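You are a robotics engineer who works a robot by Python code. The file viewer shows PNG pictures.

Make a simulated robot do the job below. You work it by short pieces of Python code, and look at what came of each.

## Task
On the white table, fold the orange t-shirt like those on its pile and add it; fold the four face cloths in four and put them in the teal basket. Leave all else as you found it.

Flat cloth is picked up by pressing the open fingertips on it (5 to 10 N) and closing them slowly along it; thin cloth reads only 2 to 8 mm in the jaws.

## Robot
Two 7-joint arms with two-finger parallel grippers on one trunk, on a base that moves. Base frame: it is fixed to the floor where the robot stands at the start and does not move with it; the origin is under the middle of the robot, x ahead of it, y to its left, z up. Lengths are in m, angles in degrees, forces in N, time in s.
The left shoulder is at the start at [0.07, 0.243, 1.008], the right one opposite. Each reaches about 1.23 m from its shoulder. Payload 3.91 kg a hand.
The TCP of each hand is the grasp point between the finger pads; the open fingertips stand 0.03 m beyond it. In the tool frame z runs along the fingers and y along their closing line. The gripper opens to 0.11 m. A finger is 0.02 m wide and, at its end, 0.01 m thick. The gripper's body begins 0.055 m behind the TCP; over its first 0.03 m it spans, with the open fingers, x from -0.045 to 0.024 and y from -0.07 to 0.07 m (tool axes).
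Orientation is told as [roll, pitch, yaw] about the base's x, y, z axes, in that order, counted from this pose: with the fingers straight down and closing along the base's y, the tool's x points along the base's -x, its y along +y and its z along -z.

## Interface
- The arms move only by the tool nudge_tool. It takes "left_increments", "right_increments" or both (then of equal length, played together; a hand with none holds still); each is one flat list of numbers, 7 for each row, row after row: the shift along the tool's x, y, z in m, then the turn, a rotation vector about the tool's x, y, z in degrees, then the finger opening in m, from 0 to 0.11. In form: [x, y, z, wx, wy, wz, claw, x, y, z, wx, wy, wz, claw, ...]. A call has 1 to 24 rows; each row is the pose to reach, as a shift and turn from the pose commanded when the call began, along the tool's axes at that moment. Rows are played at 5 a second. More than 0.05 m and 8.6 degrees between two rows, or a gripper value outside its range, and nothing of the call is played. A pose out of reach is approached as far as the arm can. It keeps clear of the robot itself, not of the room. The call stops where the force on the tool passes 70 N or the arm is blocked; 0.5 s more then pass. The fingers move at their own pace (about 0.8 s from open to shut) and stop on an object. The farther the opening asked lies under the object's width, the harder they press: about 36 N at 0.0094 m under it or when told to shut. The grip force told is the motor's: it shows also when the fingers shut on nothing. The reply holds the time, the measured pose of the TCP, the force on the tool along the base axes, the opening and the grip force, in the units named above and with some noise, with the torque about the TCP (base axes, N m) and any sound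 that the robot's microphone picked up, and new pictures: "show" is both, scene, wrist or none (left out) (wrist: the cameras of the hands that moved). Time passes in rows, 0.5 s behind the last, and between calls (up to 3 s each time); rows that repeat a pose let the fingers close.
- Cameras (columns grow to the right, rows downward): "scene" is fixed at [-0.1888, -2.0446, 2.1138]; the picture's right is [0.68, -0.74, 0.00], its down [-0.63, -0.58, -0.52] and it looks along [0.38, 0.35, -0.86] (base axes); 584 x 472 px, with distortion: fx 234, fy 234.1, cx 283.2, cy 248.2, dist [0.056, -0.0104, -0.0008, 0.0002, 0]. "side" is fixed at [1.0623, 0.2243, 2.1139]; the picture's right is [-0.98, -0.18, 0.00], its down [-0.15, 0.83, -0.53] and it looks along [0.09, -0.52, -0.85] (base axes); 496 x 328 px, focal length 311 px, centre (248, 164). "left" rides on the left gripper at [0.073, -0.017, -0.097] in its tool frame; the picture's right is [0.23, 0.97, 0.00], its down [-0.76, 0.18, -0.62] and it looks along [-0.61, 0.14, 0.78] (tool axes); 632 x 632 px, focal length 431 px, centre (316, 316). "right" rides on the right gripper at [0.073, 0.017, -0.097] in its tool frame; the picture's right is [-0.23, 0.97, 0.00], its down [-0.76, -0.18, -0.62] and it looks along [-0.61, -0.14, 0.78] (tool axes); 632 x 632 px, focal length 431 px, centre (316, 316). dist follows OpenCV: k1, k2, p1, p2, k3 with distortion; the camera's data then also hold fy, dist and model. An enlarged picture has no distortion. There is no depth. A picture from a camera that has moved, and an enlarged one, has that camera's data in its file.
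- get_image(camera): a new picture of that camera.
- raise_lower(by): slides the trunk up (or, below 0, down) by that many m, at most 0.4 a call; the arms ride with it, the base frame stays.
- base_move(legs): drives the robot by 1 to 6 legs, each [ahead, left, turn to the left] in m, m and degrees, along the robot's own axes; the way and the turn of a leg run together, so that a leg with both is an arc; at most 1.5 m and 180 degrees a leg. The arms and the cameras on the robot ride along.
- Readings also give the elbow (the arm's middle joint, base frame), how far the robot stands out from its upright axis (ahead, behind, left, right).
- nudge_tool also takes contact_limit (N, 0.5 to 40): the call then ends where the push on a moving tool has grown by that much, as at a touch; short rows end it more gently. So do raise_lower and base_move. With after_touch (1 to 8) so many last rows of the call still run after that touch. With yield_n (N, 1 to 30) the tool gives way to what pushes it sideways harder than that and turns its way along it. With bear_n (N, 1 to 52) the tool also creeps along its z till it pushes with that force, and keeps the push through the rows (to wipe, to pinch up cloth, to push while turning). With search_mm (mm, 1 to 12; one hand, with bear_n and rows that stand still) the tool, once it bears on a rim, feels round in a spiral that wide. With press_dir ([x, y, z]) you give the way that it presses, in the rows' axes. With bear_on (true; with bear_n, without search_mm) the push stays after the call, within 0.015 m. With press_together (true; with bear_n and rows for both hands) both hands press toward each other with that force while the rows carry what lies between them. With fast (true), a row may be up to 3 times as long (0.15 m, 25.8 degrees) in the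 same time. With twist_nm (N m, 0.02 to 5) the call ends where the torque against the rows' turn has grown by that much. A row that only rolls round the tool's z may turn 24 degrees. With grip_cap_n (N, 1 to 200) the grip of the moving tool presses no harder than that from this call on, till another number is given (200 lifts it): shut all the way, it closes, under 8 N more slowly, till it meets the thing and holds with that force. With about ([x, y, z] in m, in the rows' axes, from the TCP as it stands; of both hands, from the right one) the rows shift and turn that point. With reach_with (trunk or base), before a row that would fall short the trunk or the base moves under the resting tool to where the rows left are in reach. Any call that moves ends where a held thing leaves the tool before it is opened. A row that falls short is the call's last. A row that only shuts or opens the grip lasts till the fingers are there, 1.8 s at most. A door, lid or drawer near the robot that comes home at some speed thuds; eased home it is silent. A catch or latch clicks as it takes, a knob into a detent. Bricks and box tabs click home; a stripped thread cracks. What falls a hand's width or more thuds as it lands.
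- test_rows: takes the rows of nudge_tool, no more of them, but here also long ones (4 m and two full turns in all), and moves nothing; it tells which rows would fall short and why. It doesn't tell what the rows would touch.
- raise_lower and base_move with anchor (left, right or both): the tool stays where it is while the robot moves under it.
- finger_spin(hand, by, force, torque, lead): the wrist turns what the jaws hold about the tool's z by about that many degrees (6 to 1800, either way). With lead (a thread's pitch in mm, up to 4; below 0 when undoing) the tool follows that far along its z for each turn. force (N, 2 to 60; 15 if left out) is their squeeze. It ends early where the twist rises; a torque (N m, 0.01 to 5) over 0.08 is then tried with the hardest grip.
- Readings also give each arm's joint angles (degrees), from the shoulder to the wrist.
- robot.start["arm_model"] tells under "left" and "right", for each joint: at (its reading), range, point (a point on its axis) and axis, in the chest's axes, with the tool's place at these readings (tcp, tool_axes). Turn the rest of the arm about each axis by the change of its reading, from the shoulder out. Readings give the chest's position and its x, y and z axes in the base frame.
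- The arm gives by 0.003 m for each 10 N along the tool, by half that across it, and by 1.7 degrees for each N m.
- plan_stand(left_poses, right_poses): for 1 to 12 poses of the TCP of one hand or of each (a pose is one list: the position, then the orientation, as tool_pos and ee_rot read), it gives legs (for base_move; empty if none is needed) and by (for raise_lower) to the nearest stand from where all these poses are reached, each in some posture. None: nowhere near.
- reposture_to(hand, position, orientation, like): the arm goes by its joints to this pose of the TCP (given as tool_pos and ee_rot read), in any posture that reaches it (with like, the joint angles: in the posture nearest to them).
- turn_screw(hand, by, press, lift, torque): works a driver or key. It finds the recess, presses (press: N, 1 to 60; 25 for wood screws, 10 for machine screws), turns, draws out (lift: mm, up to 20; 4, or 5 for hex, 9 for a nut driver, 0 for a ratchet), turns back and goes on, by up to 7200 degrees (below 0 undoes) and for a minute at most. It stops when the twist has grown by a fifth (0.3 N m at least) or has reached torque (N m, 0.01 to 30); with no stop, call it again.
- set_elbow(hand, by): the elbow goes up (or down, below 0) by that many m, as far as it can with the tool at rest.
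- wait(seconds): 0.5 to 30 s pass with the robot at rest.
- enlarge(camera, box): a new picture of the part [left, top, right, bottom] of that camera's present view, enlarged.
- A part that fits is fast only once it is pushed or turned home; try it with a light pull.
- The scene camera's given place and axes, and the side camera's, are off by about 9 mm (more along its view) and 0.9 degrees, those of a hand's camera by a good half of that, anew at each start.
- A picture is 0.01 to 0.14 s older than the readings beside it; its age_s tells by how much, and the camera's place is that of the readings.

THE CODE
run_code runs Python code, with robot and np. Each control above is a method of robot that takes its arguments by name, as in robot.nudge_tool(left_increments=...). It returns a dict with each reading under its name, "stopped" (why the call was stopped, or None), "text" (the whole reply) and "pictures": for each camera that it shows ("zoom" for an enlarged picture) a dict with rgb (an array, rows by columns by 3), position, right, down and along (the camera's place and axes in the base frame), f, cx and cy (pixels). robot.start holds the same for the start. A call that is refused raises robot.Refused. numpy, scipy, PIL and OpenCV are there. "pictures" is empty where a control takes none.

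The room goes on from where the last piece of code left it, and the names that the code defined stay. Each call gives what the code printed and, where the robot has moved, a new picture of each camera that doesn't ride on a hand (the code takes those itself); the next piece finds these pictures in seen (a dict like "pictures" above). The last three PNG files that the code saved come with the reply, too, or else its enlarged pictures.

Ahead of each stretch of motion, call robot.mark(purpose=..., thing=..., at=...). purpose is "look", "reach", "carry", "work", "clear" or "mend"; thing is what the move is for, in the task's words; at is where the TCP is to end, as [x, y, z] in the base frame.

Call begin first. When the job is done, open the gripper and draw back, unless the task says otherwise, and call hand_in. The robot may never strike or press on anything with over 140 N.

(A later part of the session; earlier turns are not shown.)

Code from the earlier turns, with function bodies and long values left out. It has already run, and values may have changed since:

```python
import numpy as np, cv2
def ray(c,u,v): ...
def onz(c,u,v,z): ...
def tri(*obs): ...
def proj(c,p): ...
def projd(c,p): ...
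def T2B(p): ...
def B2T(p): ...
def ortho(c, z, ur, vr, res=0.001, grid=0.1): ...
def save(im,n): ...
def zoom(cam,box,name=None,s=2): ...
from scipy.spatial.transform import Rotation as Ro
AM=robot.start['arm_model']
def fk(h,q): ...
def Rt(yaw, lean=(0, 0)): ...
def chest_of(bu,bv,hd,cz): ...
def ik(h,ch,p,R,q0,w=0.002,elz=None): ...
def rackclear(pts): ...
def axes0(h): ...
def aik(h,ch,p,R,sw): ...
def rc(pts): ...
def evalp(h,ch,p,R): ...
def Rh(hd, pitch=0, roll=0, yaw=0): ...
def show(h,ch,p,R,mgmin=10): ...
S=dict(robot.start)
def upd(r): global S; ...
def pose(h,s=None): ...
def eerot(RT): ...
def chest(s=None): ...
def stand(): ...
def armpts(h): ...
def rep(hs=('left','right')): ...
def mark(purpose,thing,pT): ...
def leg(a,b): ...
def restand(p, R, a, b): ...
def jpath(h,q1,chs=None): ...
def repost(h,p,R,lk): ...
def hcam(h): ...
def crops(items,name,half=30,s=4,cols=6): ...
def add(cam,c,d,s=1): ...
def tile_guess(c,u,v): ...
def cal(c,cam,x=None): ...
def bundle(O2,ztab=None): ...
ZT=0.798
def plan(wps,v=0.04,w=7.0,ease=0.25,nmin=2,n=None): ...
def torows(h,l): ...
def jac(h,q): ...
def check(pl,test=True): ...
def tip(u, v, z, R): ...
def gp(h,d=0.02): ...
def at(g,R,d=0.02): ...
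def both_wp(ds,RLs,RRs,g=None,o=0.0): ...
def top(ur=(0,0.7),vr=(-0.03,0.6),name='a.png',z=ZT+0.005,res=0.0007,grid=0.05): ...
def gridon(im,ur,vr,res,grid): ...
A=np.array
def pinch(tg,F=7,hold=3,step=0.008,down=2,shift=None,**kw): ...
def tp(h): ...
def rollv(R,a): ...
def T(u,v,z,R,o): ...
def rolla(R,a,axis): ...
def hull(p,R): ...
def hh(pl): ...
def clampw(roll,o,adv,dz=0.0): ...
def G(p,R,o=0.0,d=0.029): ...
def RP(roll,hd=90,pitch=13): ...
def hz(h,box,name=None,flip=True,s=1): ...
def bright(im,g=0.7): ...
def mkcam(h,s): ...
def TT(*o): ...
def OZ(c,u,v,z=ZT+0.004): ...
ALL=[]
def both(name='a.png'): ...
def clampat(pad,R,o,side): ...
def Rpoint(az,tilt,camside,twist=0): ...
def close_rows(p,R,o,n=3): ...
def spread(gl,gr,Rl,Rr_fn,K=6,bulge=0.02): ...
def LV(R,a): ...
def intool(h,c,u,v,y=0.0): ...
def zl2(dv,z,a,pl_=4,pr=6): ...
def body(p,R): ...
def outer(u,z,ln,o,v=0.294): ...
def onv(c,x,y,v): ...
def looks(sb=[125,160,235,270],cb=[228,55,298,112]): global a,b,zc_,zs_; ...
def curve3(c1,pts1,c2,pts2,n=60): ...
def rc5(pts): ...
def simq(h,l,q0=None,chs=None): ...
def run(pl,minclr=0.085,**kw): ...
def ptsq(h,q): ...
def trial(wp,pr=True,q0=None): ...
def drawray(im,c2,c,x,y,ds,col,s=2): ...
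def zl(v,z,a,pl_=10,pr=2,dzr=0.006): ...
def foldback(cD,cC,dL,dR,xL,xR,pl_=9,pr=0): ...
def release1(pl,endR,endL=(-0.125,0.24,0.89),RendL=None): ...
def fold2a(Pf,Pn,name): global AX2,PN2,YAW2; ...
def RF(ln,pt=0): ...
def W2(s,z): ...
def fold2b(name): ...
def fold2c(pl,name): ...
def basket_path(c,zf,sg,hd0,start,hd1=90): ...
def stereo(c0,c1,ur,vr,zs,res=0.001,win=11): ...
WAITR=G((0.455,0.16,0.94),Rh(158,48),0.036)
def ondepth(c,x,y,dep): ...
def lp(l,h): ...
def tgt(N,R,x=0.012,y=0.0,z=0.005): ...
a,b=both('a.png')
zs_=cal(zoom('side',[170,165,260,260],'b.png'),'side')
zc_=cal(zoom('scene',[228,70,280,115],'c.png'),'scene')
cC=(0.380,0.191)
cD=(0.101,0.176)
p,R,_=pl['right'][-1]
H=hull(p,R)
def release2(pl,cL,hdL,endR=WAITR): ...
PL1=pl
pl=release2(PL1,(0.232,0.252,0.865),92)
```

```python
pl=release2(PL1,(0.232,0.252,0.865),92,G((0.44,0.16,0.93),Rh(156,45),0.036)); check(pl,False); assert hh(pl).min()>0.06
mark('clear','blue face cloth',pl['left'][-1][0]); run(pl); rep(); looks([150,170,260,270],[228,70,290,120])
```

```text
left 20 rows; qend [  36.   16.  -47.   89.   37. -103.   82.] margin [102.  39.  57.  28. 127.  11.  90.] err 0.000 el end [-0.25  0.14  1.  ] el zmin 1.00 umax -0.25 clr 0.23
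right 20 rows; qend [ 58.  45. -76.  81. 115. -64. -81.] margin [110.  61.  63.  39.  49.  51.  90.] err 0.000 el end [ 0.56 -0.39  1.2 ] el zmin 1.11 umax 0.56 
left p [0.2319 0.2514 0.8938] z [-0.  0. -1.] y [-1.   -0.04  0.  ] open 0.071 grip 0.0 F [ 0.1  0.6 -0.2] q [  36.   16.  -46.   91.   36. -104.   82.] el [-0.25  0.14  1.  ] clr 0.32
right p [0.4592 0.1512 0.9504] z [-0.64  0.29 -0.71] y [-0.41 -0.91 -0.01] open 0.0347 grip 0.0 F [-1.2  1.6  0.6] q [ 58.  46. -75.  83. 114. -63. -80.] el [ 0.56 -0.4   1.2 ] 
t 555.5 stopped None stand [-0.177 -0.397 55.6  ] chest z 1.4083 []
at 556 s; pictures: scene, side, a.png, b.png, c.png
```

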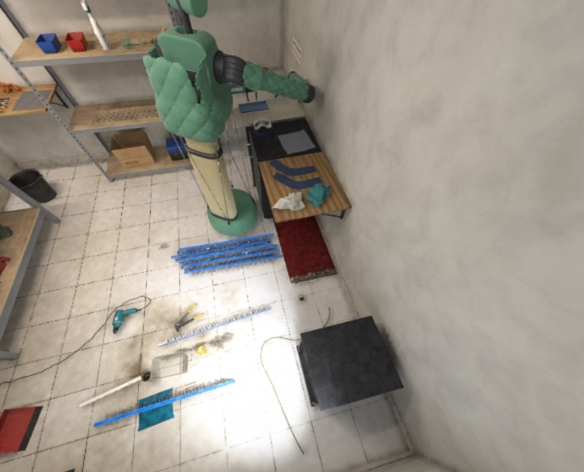

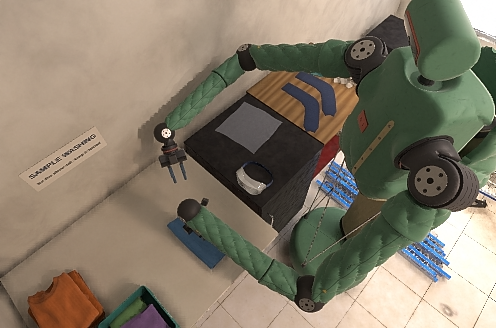

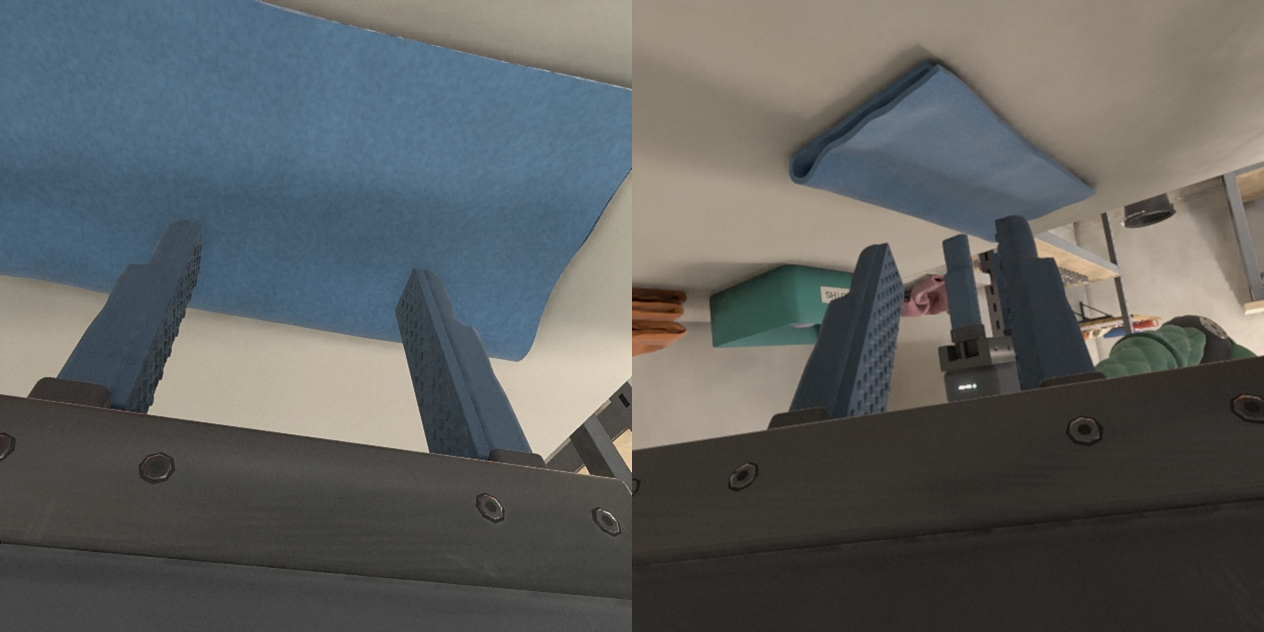

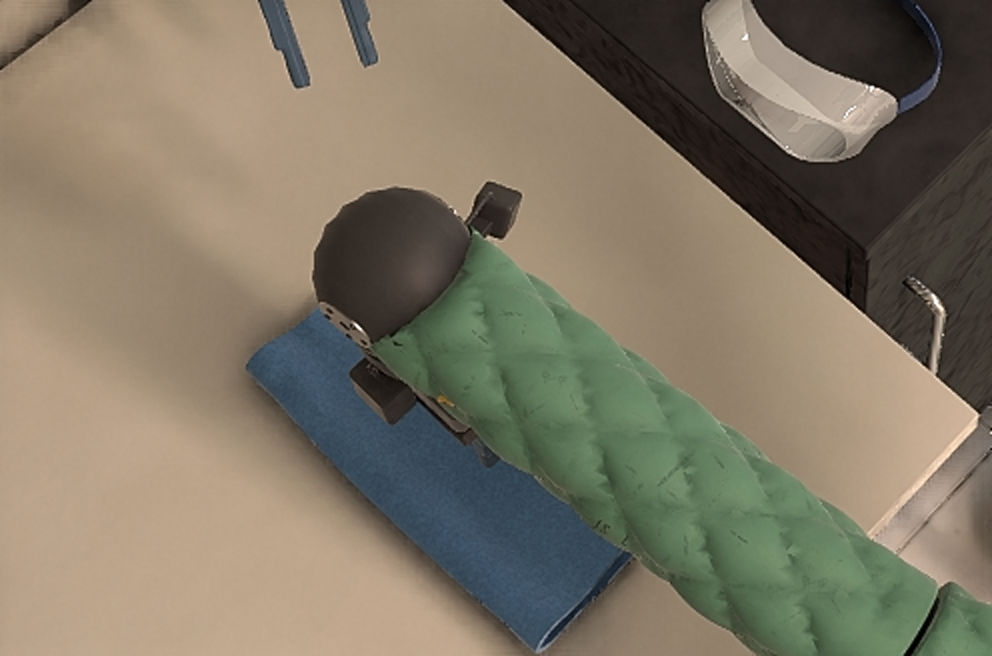

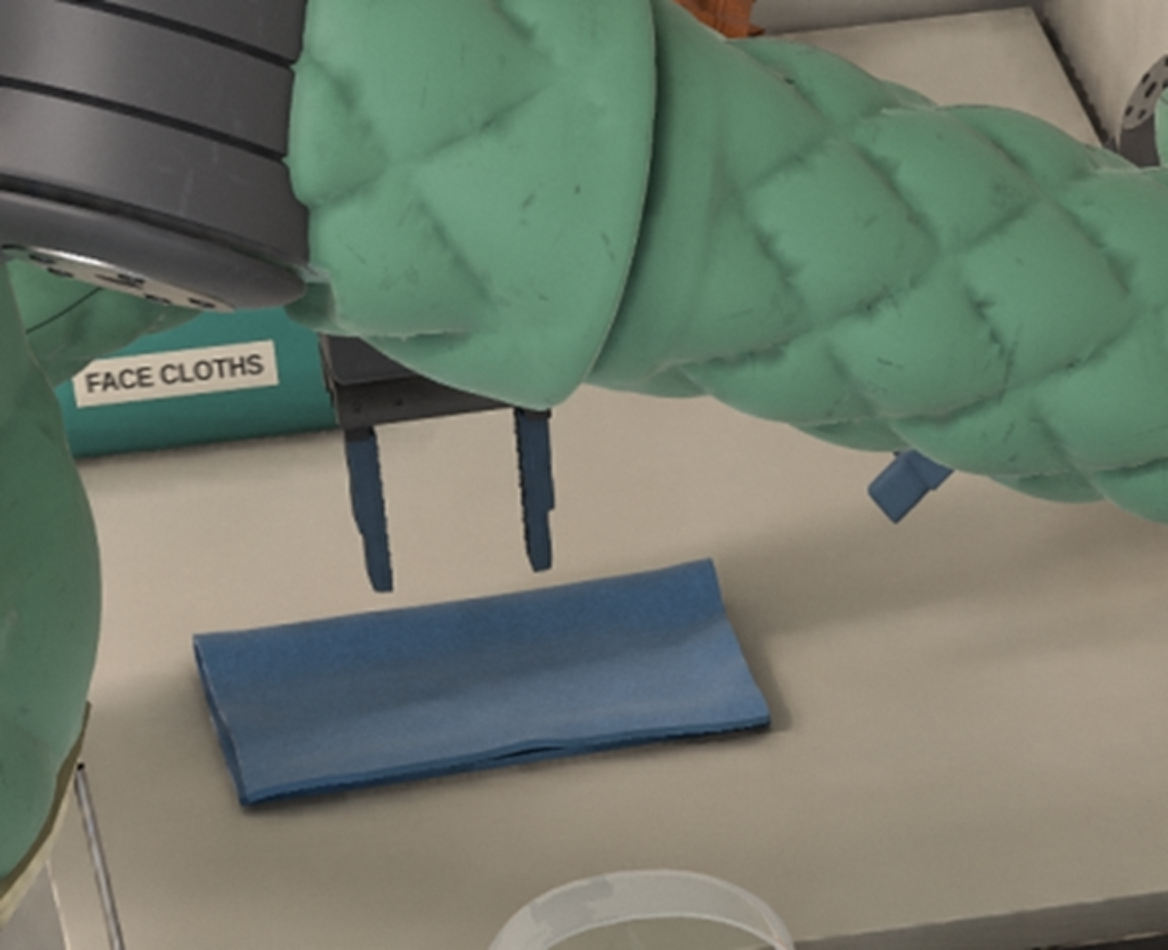

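```python
print('far -v',OZ(b,938-632,65,ZT+0.011),OZ(b,931-632,62,ZT+0.004),TT((b,938-632,65),(zc_,766/2,712/2)))
print('far +v',OZ(zs_,246/2,366/2,ZT+0.016),TT((b,792-632,174),(zs_,246/2,366/2)),OZ(b,840-632,148,ZT+0.012),OZ(b,890-632,108,ZT+0.012))
print('near -v',OZ(b,1094-632,191,ZT+0.011),TT((b,1094-632,191),(zc_,243/2,790/2)))
print('near +v',OZ(zs_,540/2,651/2,ZT+0.016),OZ(a,520,360,ZT+0.022),OZ(a,560,280,ZT+0.014),OZ(a,630,175,ZT+0.011),OZ(zs_,628/2,553/2,ZT+0.011))
print('-v edge',OZ(a,265,2,ZT+0.011),OZ(a,630,90,ZT+0.011),'crease',OZ(a,5,277,ZT+0.02),OZ(a,350,332,ZT+0.02))
```

```text
far -v [0.3788 0.1831 0.809 ] [0.3754 0.1889 0.802 ] (array([0.3753, 0.1856, 0.8086]), [0.0023, 0.0023])
far +v [0.3744 0.3204 0.814 ] (array([0.3723, 0.319 , 0.8152]), [0.0021, 0.0021]) [0.3631 0.2759 0.81  ] [0.371 0.224 0.81 ]
near -v [0.1159 0.17   0.809 ] (array([0.1016, 0.1742, 0.8069]), [0.0033, 0.0033])
near +v [0.0935 0.3076 0.814 ] [0.0947 0.3058 0.82  ] [0.0989 0.257  0.812 ] [0.1003 0.2029 0.809 ] [0.1    0.2264 0.809 ]
-v edge [0.2642 0.1854 0.809 ] [0.1238 0.175  0.809 ] crease [0.362  0.3219 0.818 ] [0.1923 0.3123 0.818 ]
at 556 s; pictures: none, as the robot has not moved
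```

```python
R=Rh(93); pp=tip(0.2315,0.2473,ZT+0.010,R)
mark('reach','blue face cloth',pp); r=pinch({'left':(pp,R)},F=8,down=4); rep(['left']); looks([150,170,260,270],[228,70,290,120])
```

```text
left p [0.2327 0.2471 0.8368] z [ 0.    0.01 -1.  ] y [-1.   -0.05 -0.01] open 0.0105 grip 33.6 F [0.9 1.1 9.1] q [ 34.  16. -47.  87.  34. -99.  82.] el [-0.26  0.12  0.98] clr 0.34
t 561.0 stopped None stand [-0.177 -0.397 55.6  ] chest z 1.4083 []
at 561 s; pictures: scene, side, a.png, b.png, c.png
```

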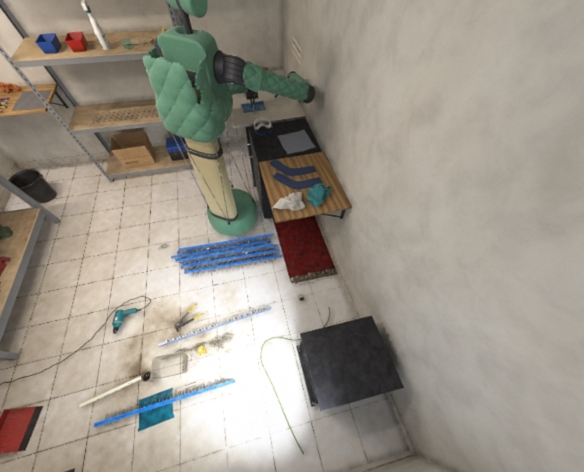

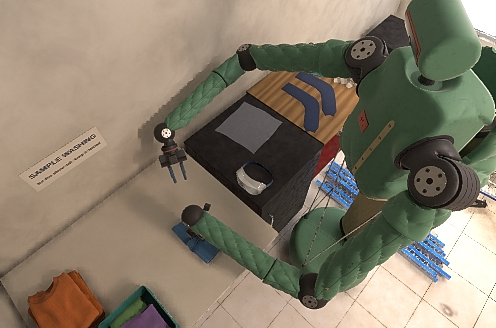

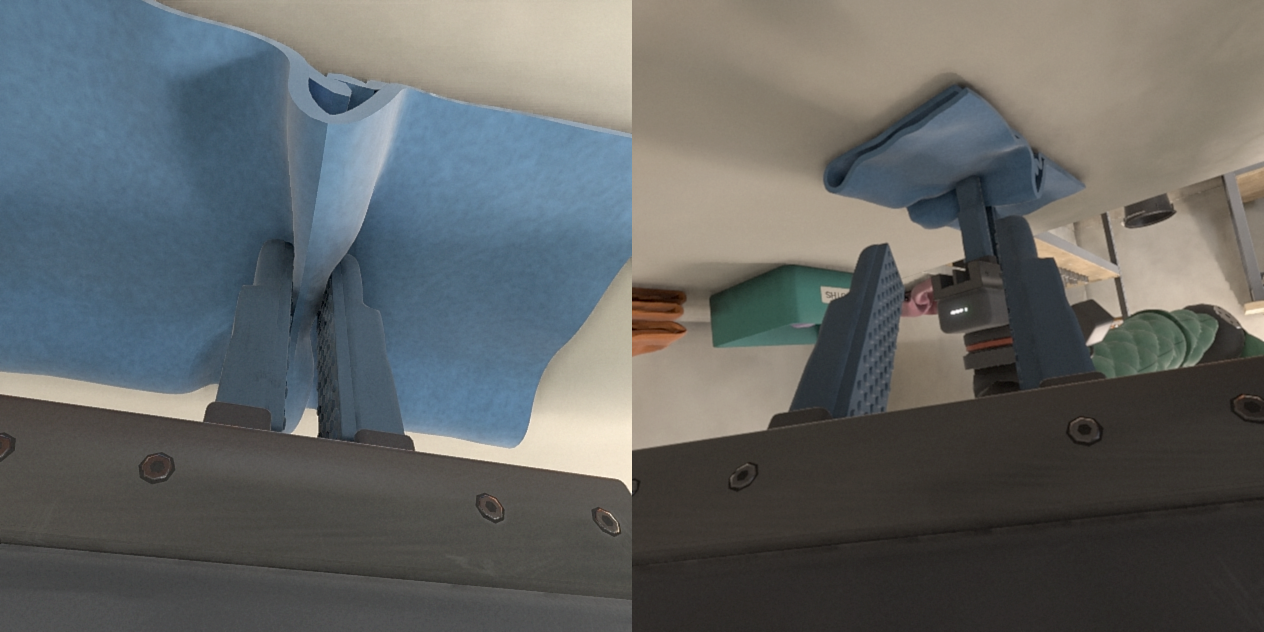

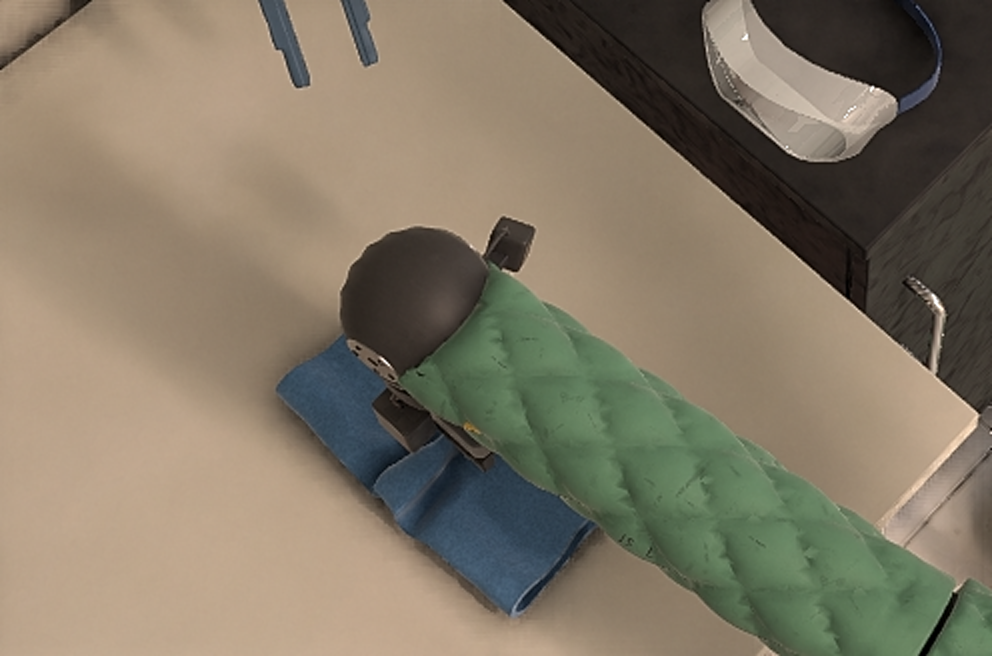

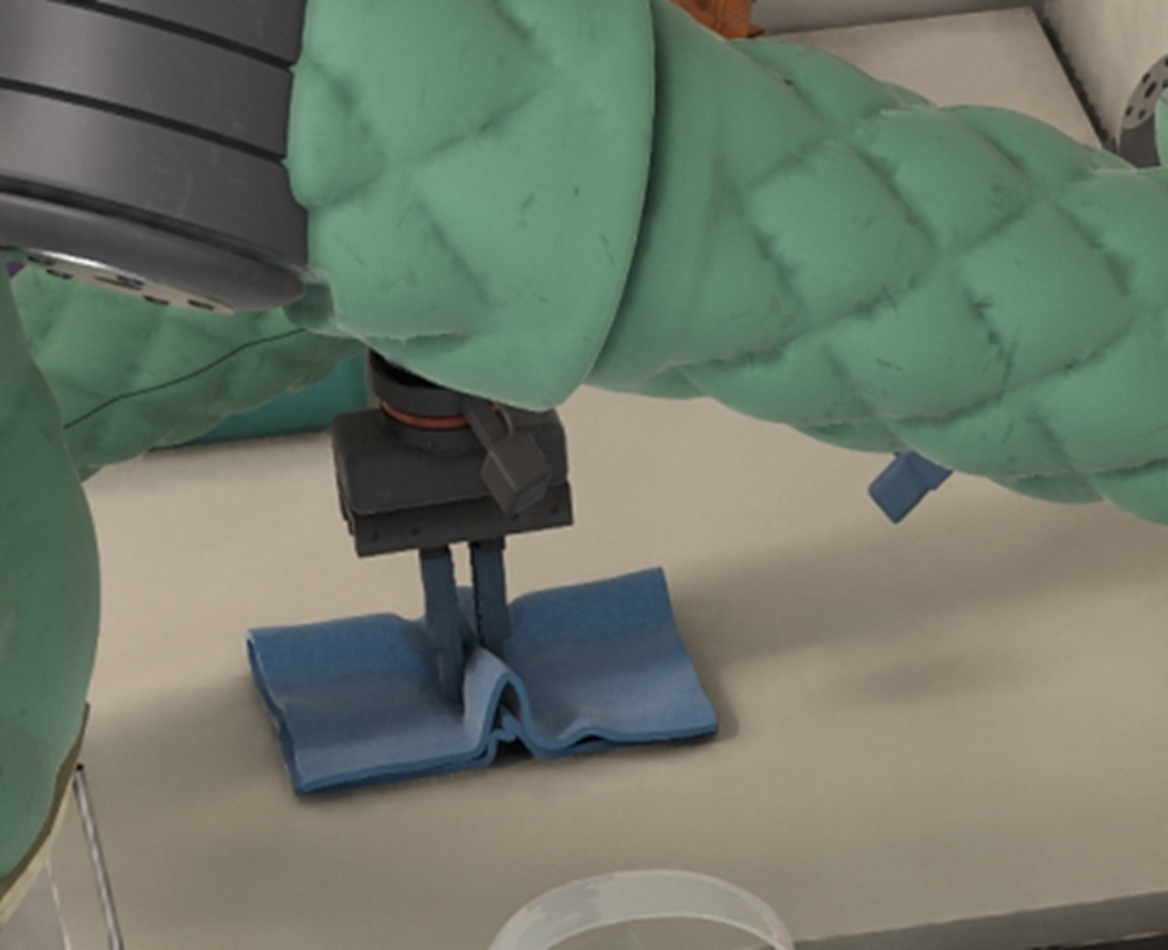

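```python
w={'left':[G((0.232,0.25,0.885),Rh(90)),G((0.215,0.29,0.975),Rh(65)),G((0.165,0.38,1.01),LV(Rh(28),10)),G((0.125,0.47,1.015),LV(Rh(0),22))]}
pl=plan(w,v=0.03,w=6.5); check(pl)
w2={'left':w['left']+[G((0.115,0.66,1.0),LV(Rh(0),25)),G((0.115,0.66,0.95),LV(Rh(0),25)),G((0.115,0.585,0.868),LV(Rh(0),32))]}
check(plan(w2,v=0.03,w=6.5))
```

```text
left 22 rows; qend [ 57.  37. -62.  93.  42. -93. -10.] margin [100.  38.  85.  49. 116.   6.  91.] err 0.000 el end [-0.36  0.29  1.18] el zmin 0.99 umax -0.25 clr 0.13
every row is in reach
left 36 rows; qend [ 53.  33. -67.  73.  29. -73. -13.] margin [100.  38.  80.  49. 116.   6.  91.] err 0.000 el end [-0.34  0.27  1.14] el zmin 0.99 umax -0.25 clr 0.09
every row is in reach
at 561 s; pictures: scene, side
```

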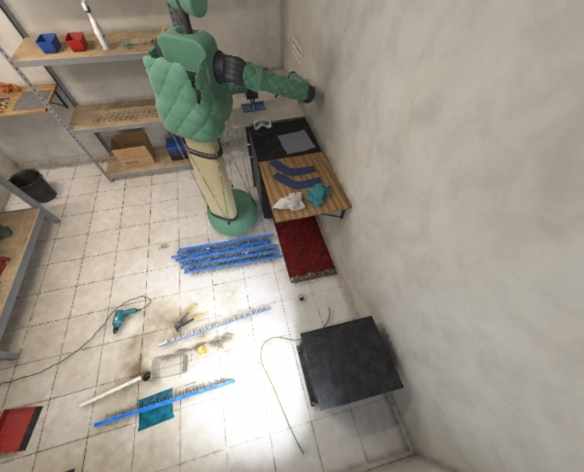

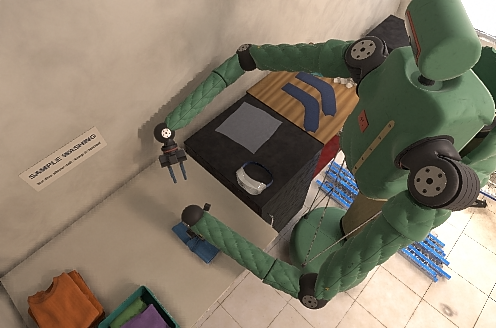

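```python
for ln,pt in [(25,0),(35,0),(35,-8),(35,8),(42,0)]:
    w={'left':[G((0.232,0.25,0.885),LV(Rh(90),3)),G((0.218,0.29,0.965),LV(Rh(65),ln*0.45)),G((0.17,0.38,0.995),LV(Rh(28,pt/2),ln*0.8)),G((0.13,0.47,1.0),LV(Rh(0,pt),ln))]}
    w2={'left':w['left']+[G((0.118,0.655,0.99),LV(Rh(0,pt),ln)),G((0.118,0.66,0.945),LV(Rh(0,pt),ln)),G((0.118,0.585,0.868),LV(Rh(0,pt),max(ln,32)))]}
    Q,E,C,er=simq('left',plan(w2,v=0.03,w=6.5)['left']); print(ln,pt,C[::3].round(3),C.min().round(3),E[:,2].max().round(2),Q[:,5].min().round())
```

```text
25 0 [0.325 0.317 0.299 0.259 0.222 0.187 0.154 0.122 0.094 0.095 0.106 0.117] 0.092 1.21 -107.0
35 0 [0.325 0.317 0.299 0.26  0.224 0.192 0.162 0.131 0.098 0.092 0.105 0.116] 0.09 1.22 -107.0
35 -8 [0.325 0.317 0.299 0.261 0.224 0.191 0.163 0.137 0.111 0.11  0.123 0.132] 0.107 1.22 -107.0
35 8 [0.325 0.318 0.301 0.263 0.228 0.197 0.167 0.136 0.098 0.077 0.087 0.102 0.115] 0.077 1.21 -107.0
42 0 [0.325 0.317 0.301 0.265 0.23  0.199 0.171 0.144 0.109 0.092 0.103 0.115 0.126] 0.092 1.22 -107.0
at 561 s; pictures: none, as the robot has not moved
```

```python
ln,pt=32,0
w={'left':[G((0.232,0.25,0.885),LV(Rh(90),3)),G((0.218,0.29,0.965),LV(Rh(65),ln*0.45)),G((0.175,0.38,0.995),LV(Rh(28,pt/2),ln*0.8)),G((0.135,0.46,1.0),LV(Rh(0,pt),ln))]}
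pl=plan(w,v=0.028,w=6.5); check(pl,False); assert hh(pl).min()>0.06
mark('carry','blue face cloth',G((0.118,0.585,0.868),LV(Rh(0),32))[0]); run(pl); rep(['left']); looks([100,220,220,328],[220,55,280,105])
```

```text
left 22 rows; qend [ 59.  38. -71.  96.  34. -90.  -2.] margin [100.  38.  76.  46. 129.   8.  91.] err 0.000 el end [-0.36  0.29  1.19] el zmin 0.99 umax -0.25 clr 0.14
left p [0.1353 0.4464 1.0199] z [-0.    0.53 -0.85] y [0.   0.85 0.53] open 0.0099 grip 31.0 F [ 0.1  0.8 -0.2] q [ 59.  38. -70.  97.  34. -91.  -2.] el [-0.37  0.3   1.19] clr 0.16
t 565.9 stopped None stand [-0.177 -0.397 55.6  ] chest z 1.4079 []
at 567 s; pictures: scene, side, a.png, b.png, c.png
```

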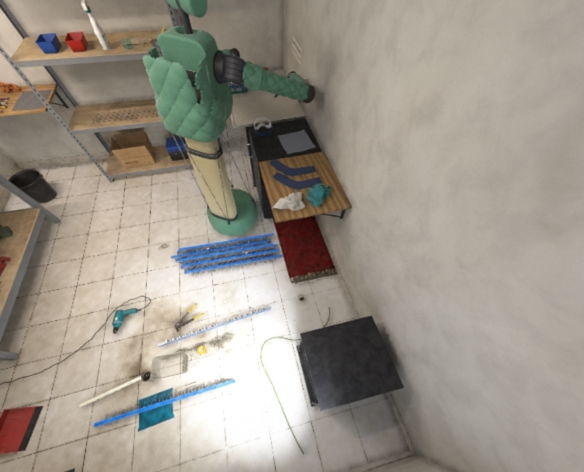

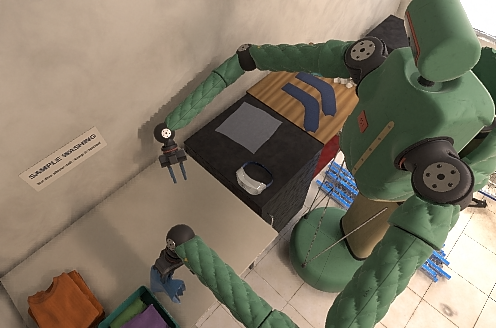

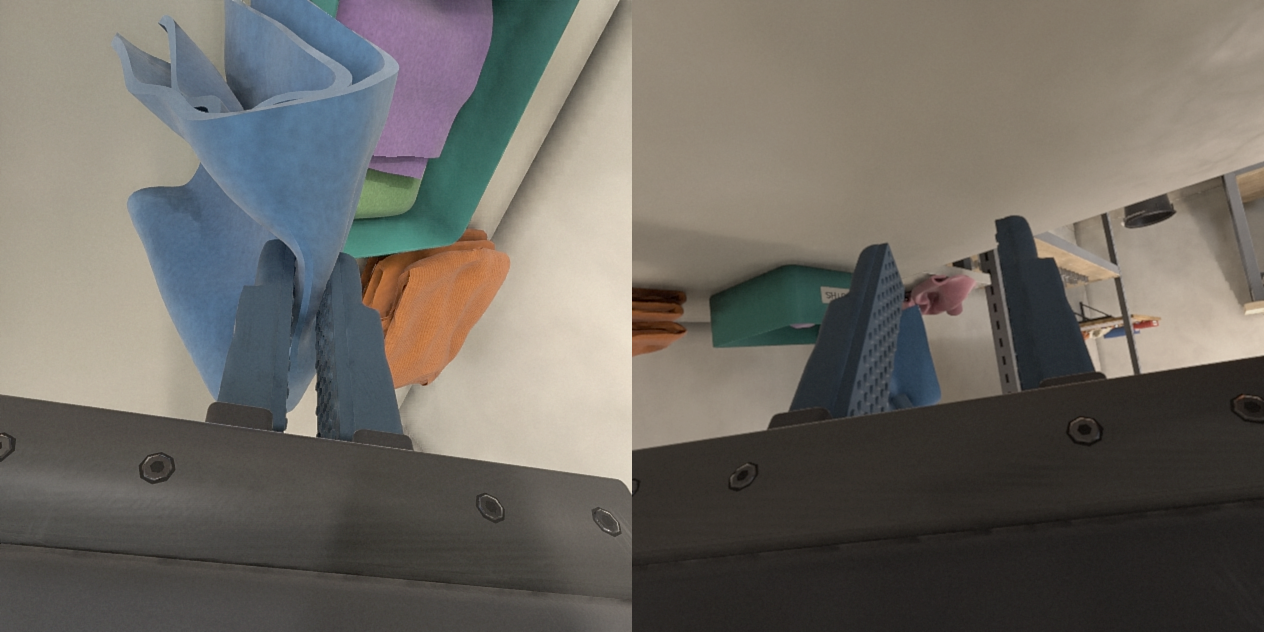

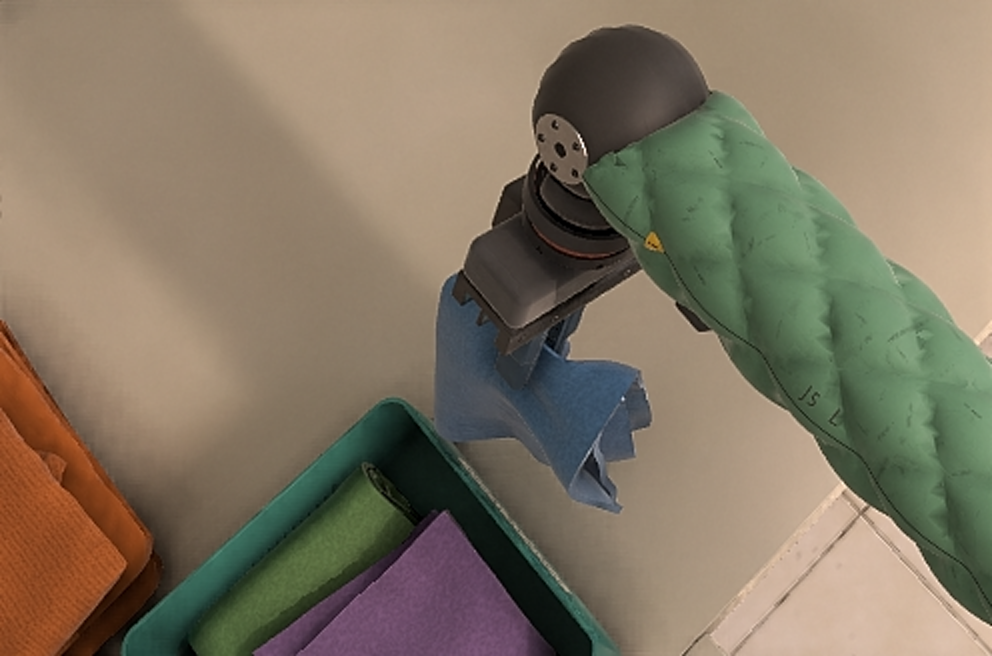

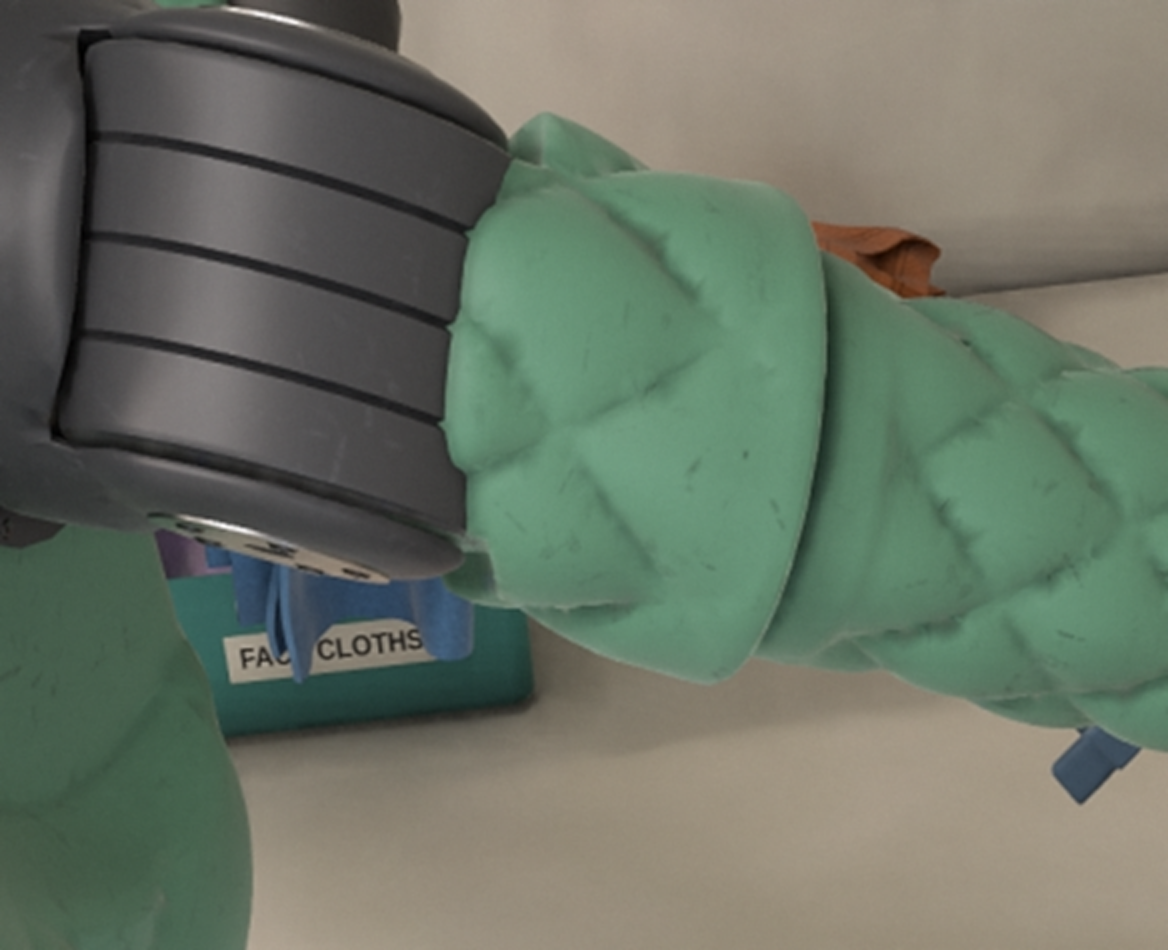

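```python
a,b=both(None); save(cv2.resize(bright(a['rgb'][0:440,80:440],0.8),None,fx=2.5,fy=2.5,interpolation=cv2.INTER_CUBIC),'a.png')
c2=cal(zoom('side',[142,258,196,312],'b.png',s=3),'side')
c3=hz('right',[230,280,350,420],'c.png',s=1.5)
```

```text
at 568 s; pictures: a.png, b.png, c.png
```

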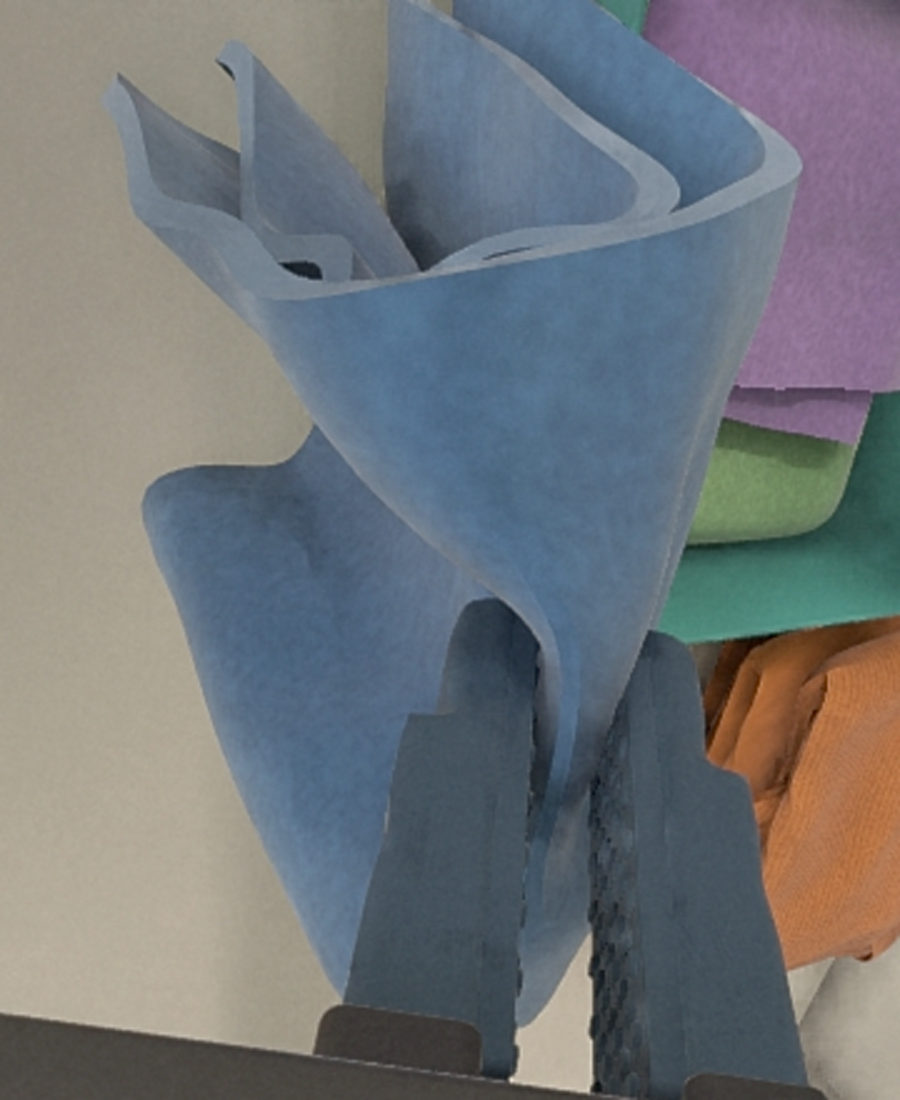

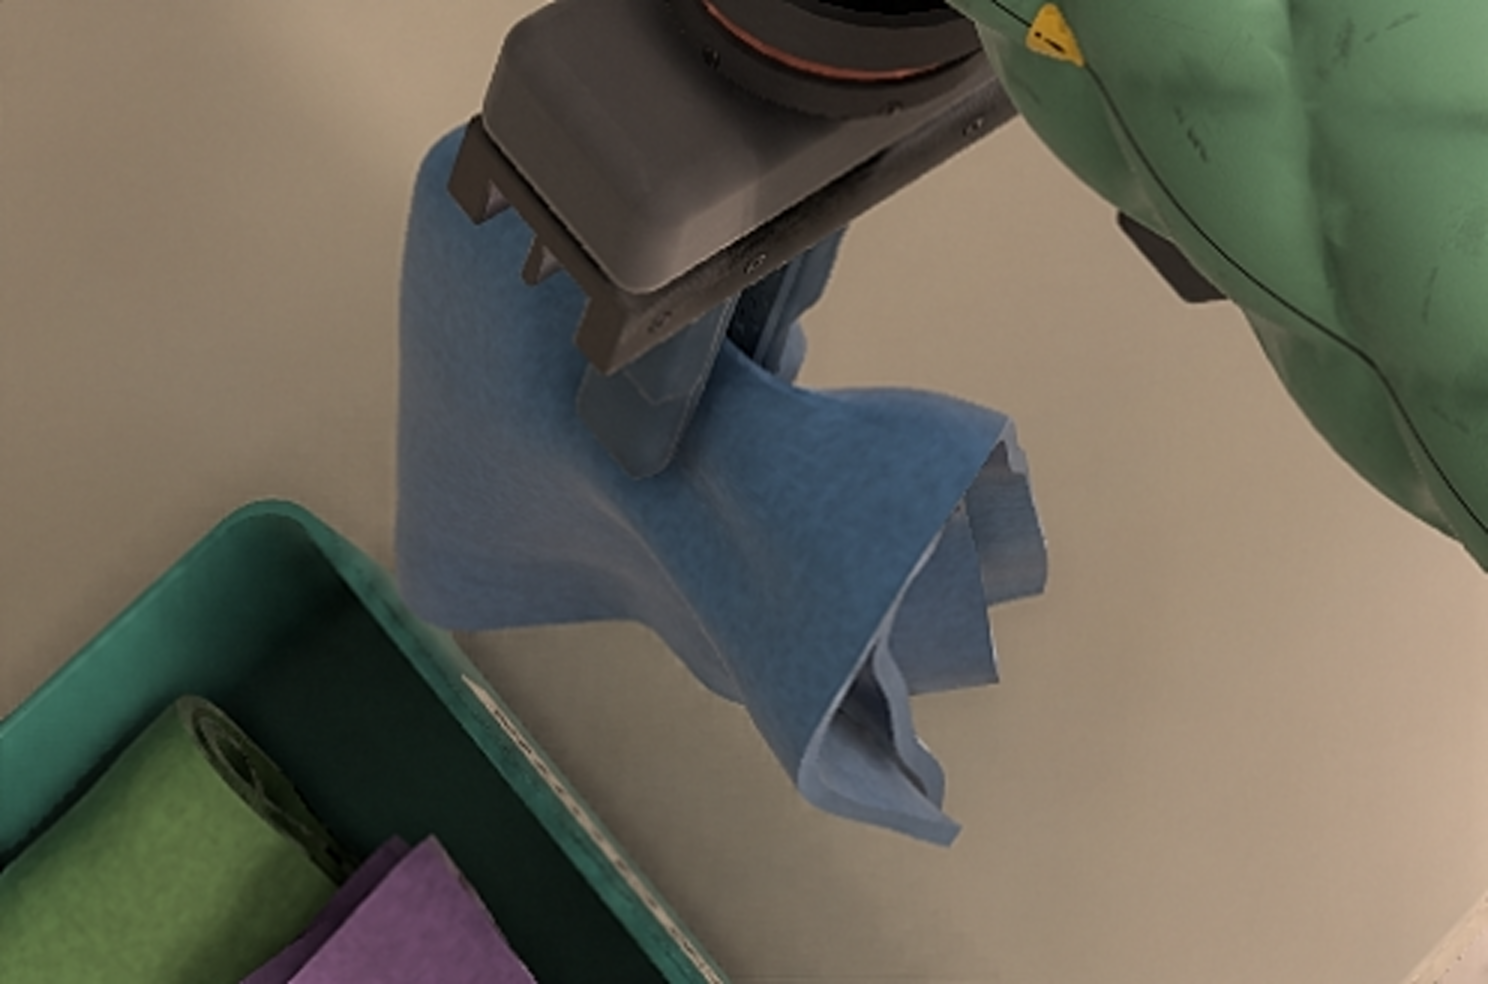

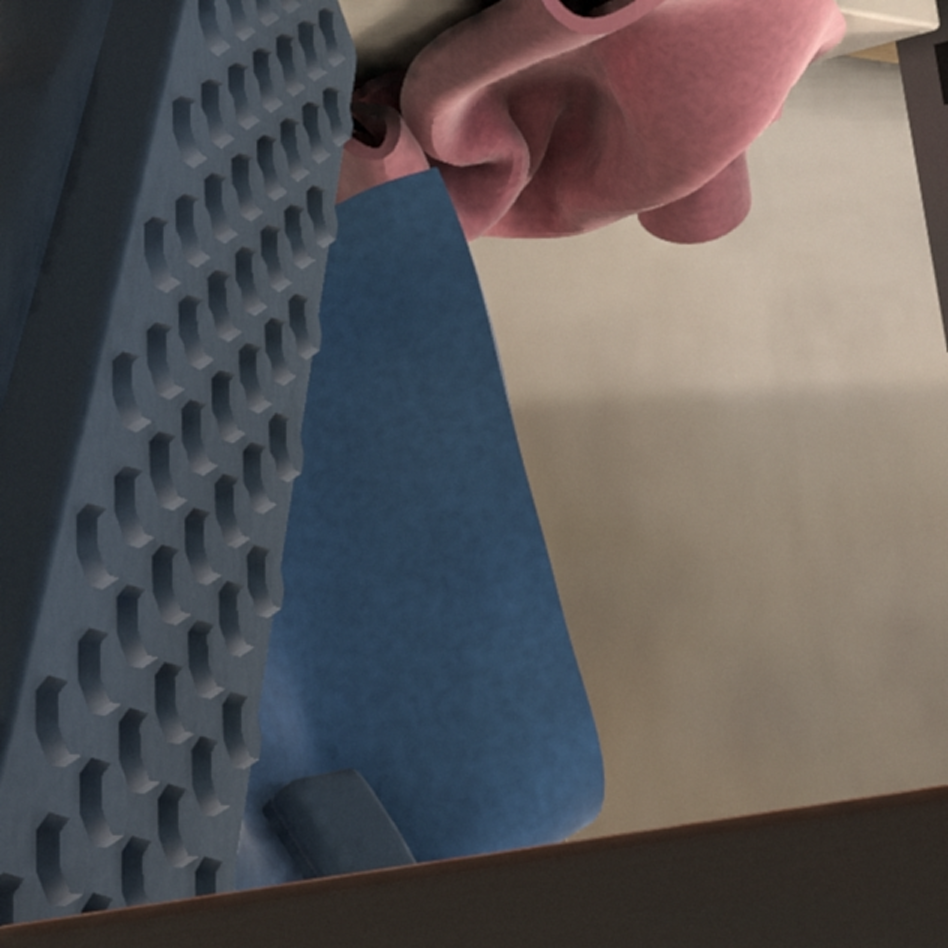

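```python
for lnE in (-10,0,10):
    w={'left':[G((0.125,0.52,0.96),LV(Rh(0),30)),G((0.118,0.59,0.945),LV(Rh(0),22)),G((0.118,0.65,0.92),LV(Rh(0),10+lnE/2)),G((0.118,0.68,0.878),LV(Rh(0),lnE))]}
    pl=plan(w,v=0.02,w=5); check(pl)
    print(simq('left',pl['left'])[2].round(3))
```

```text
left 18 rows; qend [ 74.   6. -61.  -5.  67. -81. -67.] margin [ 96.  29.  76.  -7.  97.  25. 105.] err 0.036 el end [-0.06  0.25  1.28] el zmin 1.18 umax -0.06 clr 0.10
left hand would fall short: row 16, 17, 18 (row 16: the arm is stretched; short by 0.008 m and 2.0 degrees; the last pose is in reach with the trunk moved by -0.15 m; with reach_with the robot looks for a place from which the rows are in reach)
[0.142 0.14  0.136 0.131 0.126 0.119 0.112 0.105 0.099 0.096 0.096 0.1   0.111 0.13  0.161 0.206 0.225 0.234]
left 17 rows; qend [ 68.  16. -63.  20.  63. -77. -53.] margin [102.  39.  76.  18. 101.  25. 119.] err 0.000 el end [-0.15  0.28  1.22] el zmin 1.18 umax -0.15 clr 0.10
every row is in reach
[0.142 0.139 0.136 0.131 0.125 0.117 0.11  0.103 0.098 0.096 0.097 0.101 0.11  0.124 0.141 0.159 0.175]
left 17 rows; qend [ 64.  23. -65.  39.  56. -73. -41.] margin [106.  46.  76.  37. 108.  25. 131.] err 0.000 el end [-0.22  0.29  1.2 ] el zmin 1.18 umax -0.22 clr 0.10
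every row is in reach
[0.142 0.139 0.136 0.131 0.125 0.118 0.11  0.104 0.099 0.096 0.096 0.099 0.104 0.111 0.119 0.126 0.131]
at 568 s; pictures: scene, side
```

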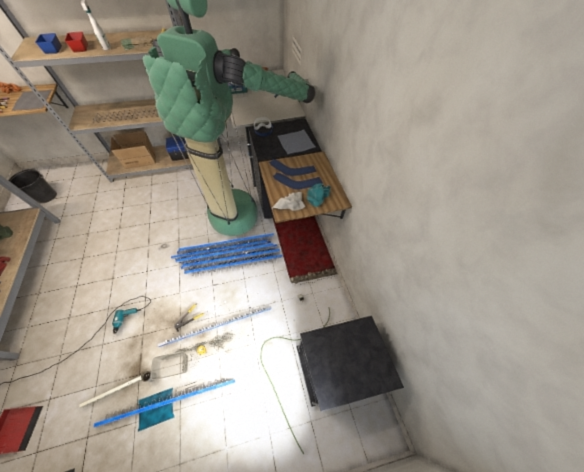

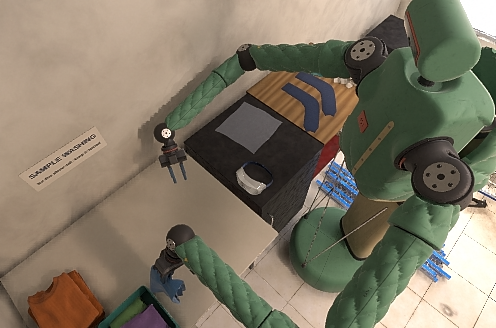

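```python
t_,a1,b1=[x for x in ALL if abs(x[0]-561)<0.6][-1]
print(t_,'far -v',OZ(b1,963-632,87,ZT+0.011),'far +v',OZ(b1,828-632,185,ZT+0.016),'near +v',OZ(a1,515,447,ZT+0.022),'near mid',OZ(a1,560,350,ZT+0.014),OZ(a1,630,262,ZT+0.011))
a_=a
def L(x,y): return (a_,80+x/2.5,y/2.5)
print('lower outer corner',TT(L(118,80),(c2,1045/3,592/3)),'lower inner',TT(L(232,45),(c2,997/3,682/3)))
print('crease -v',TT(L(300,292),(c2,1008/3,420/3)),'crease +v',TT(L(795,170),(c2,802/3,780/3)))
print('lower crease corner',TT(L(148,495),(zc_,470/2,648/2)),'upper crease corner',TT((c2,410/3,612/3),(c3,435/1.5,168/1.5)), 'upper corner',TT((c2,955/3,838/3),(zc_,213/2,562/2)))
```

```text
561.0 far -v [0.354  0.1828 0.809 ] far +v [0.3394 0.3161 0.814 ] near +v [0.1195 0.3037 0.82  ] near mid [0.1292 0.2522 0.812 ] [0.1289 0.2125 0.809 ]
lower outer corner (array([0.0908, 0.4349, 0.8756]), [0.0006, 0.0006]) lower inner (array([0.0828, 0.4526, 0.8794]), [0.0001, 0.0001])
crease -v (array([0.085 , 0.4197, 1.0003]), [0.0006, 0.0006]) crease +v (array([0.0697, 0.4871, 0.9832]), [0.0014, 0.0014])
lower crease corner (array([0.1757, 0.442 , 0.8697]), [0.0062, 0.0062]) upper crease corner (array([0.1368, 0.4754, 0.8883]), [0.0636, 0.0636]) upper corner (array([0.0596, 0.4762, 0.9093]), [0.0011, 0.0011])
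at 568 s; pictures: none, as the robot has not moved
```

```python
def swivel(h,dz,q=None):
    cp,cR=chest(); q=np.array(S[h+'_joint angles'] if q is None else q,float); p0,R0,pts=fk(h,q); z0=(cR@pts[3])[2]
    for i in range(400):
        pp,RR,J=jac(h,q); n=np.linalg.svd(J)[2][-1]
        dzn=(cR@fk(h,q+n*0.5)[2][3])[2]-(cR@fk(h,q)[2][3])[2]
        q=q+n*0.5*np.sign(dzn*dz); pp,RR,J=jac(h,q); e=np.r_[p0-pp,Ro.from_matrix(R0@RR.T).as_rotvec()]; q=q+np.degrees(np.linalg.pinv(J)@e)
        if abs((cR@fk(h,q)[2][3])[2]-z0)>abs(dz): break
    return q
turn=[G((0.15,0.445,1.0),LV(Rh(55),24)),G((0.145,0.44,0.995),LV(Rh(110),22)),G((0.125,0.46,0.98),LV(Rh(165),24))]
sweep=[G((0.118,0.52,0.955),LV(Rh(178),24)),G((0.118,0.585,0.942),LV(Rh(180),18)),G((0.118,0.64,0.918),LV(Rh(180),9)),G((0.118,0.668,0.878),LV(Rh(180),0))]
pl=plan({'left':turn+sweep},v=0.025,w=7.5)
for dz in (0,-0.08,-0.14):
    q0=swivel('left',dz) if dz else None
    Q,E,C,er=simq('left',pl['left'],q0); print(dz,q0 if q0 is None else q0.round(),'C',C.min().round(3),'q6',Q[:,5].min().round(),'q7',Q[::3,6].round(),Q[-1].round(),E[-1].round(2),er)
print(AM['left']['range'])
```

```text
0 None C 0.144 q6 -104.0 q7 [ -1.   6.  18.  34.  52.  71.  89. 106. 123. 136. 138. 133. 128. 124.] [ 59.  11. -18.  28.  21. -86. 123.] [-0.14  0.25  1.17] 5.597351102274756e-09
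-0.08 [ 47.  33. -54.  97.  24. -96. -12.] C 0.178 q6 -107.0 q7 [-11.  -4.   7.  22.  39.  56.  72.  89. 105. 118. 122. 120. 119. 118.] [ 59.   6.   5.  28.  -1. -87. 117.] [-0.11  0.23  1.16] 5.342311655171665e-09
-0.14 [  40.   27.  -41.   97.   15. -100.  -21.] C 0.216 q6 -107.0 q7 [-20. -14.  -3.  11.  27.  43.  60.  76.  92. 106. 112. 112. 113. 113.] [ 59.   2.  19.  28. -15. -87. 114.] [-0.09  0.22  1.16] 5.246255583907514e-09
[[-66.0, 170.0], [-23.0, 147.0], [-147.0, 147.0], [2.0, 144.0], [-164.0, 164.0], [-115.0, 115.0], [-172.0, 172.0]]
at 568 s; pictures: none, as the robot has not moved
```

```python
turn=[G((0.15,0.445,1.0),LV(Rh(55),24)),G((0.145,0.44,0.995),LV(Rh(115),22)),G((0.12,0.47,0.98),LV(Rh(178),22))]
pl=plan({'left':turn},v=0.025,w=7.8); check(pl,False)
mark('carry','blue face cloth',sweep[-1][0])
n=len(pl['left']); run({'left':pl['left'][:n//2]}); run({'left':pl['left'][n//2:]}); rep(['left']); looks([125,245,215,328],[220,65,270,105])
```

```text
left 29 rows; qend [  34.   17.  -23.   92.   10. -104.  141.] margin [100.  40.  77.  49. 130.  11.  31.] err 0.000 el end [-0.27  0.14  0.99] el zmin 0.99 umax -0.27 clr 0.14
left p [0.1207 0.4593 1.0068] z [-0.    0.38 -0.93] y [-0.03 -0.93 -0.38] open 0.0096 grip 29.7 F [-0.3  0.9 -0.4] q [  34.   17.  -23.   93.   10. -104.  142.] el [-0.28  0.14  0.99] clr 0.26
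t 574.1 stopped None stand [-0.177 -0.397 55.6  ] chest z 1.4083 []
at 575 s; pictures: scene, side, a.png, b.png, c.png
```

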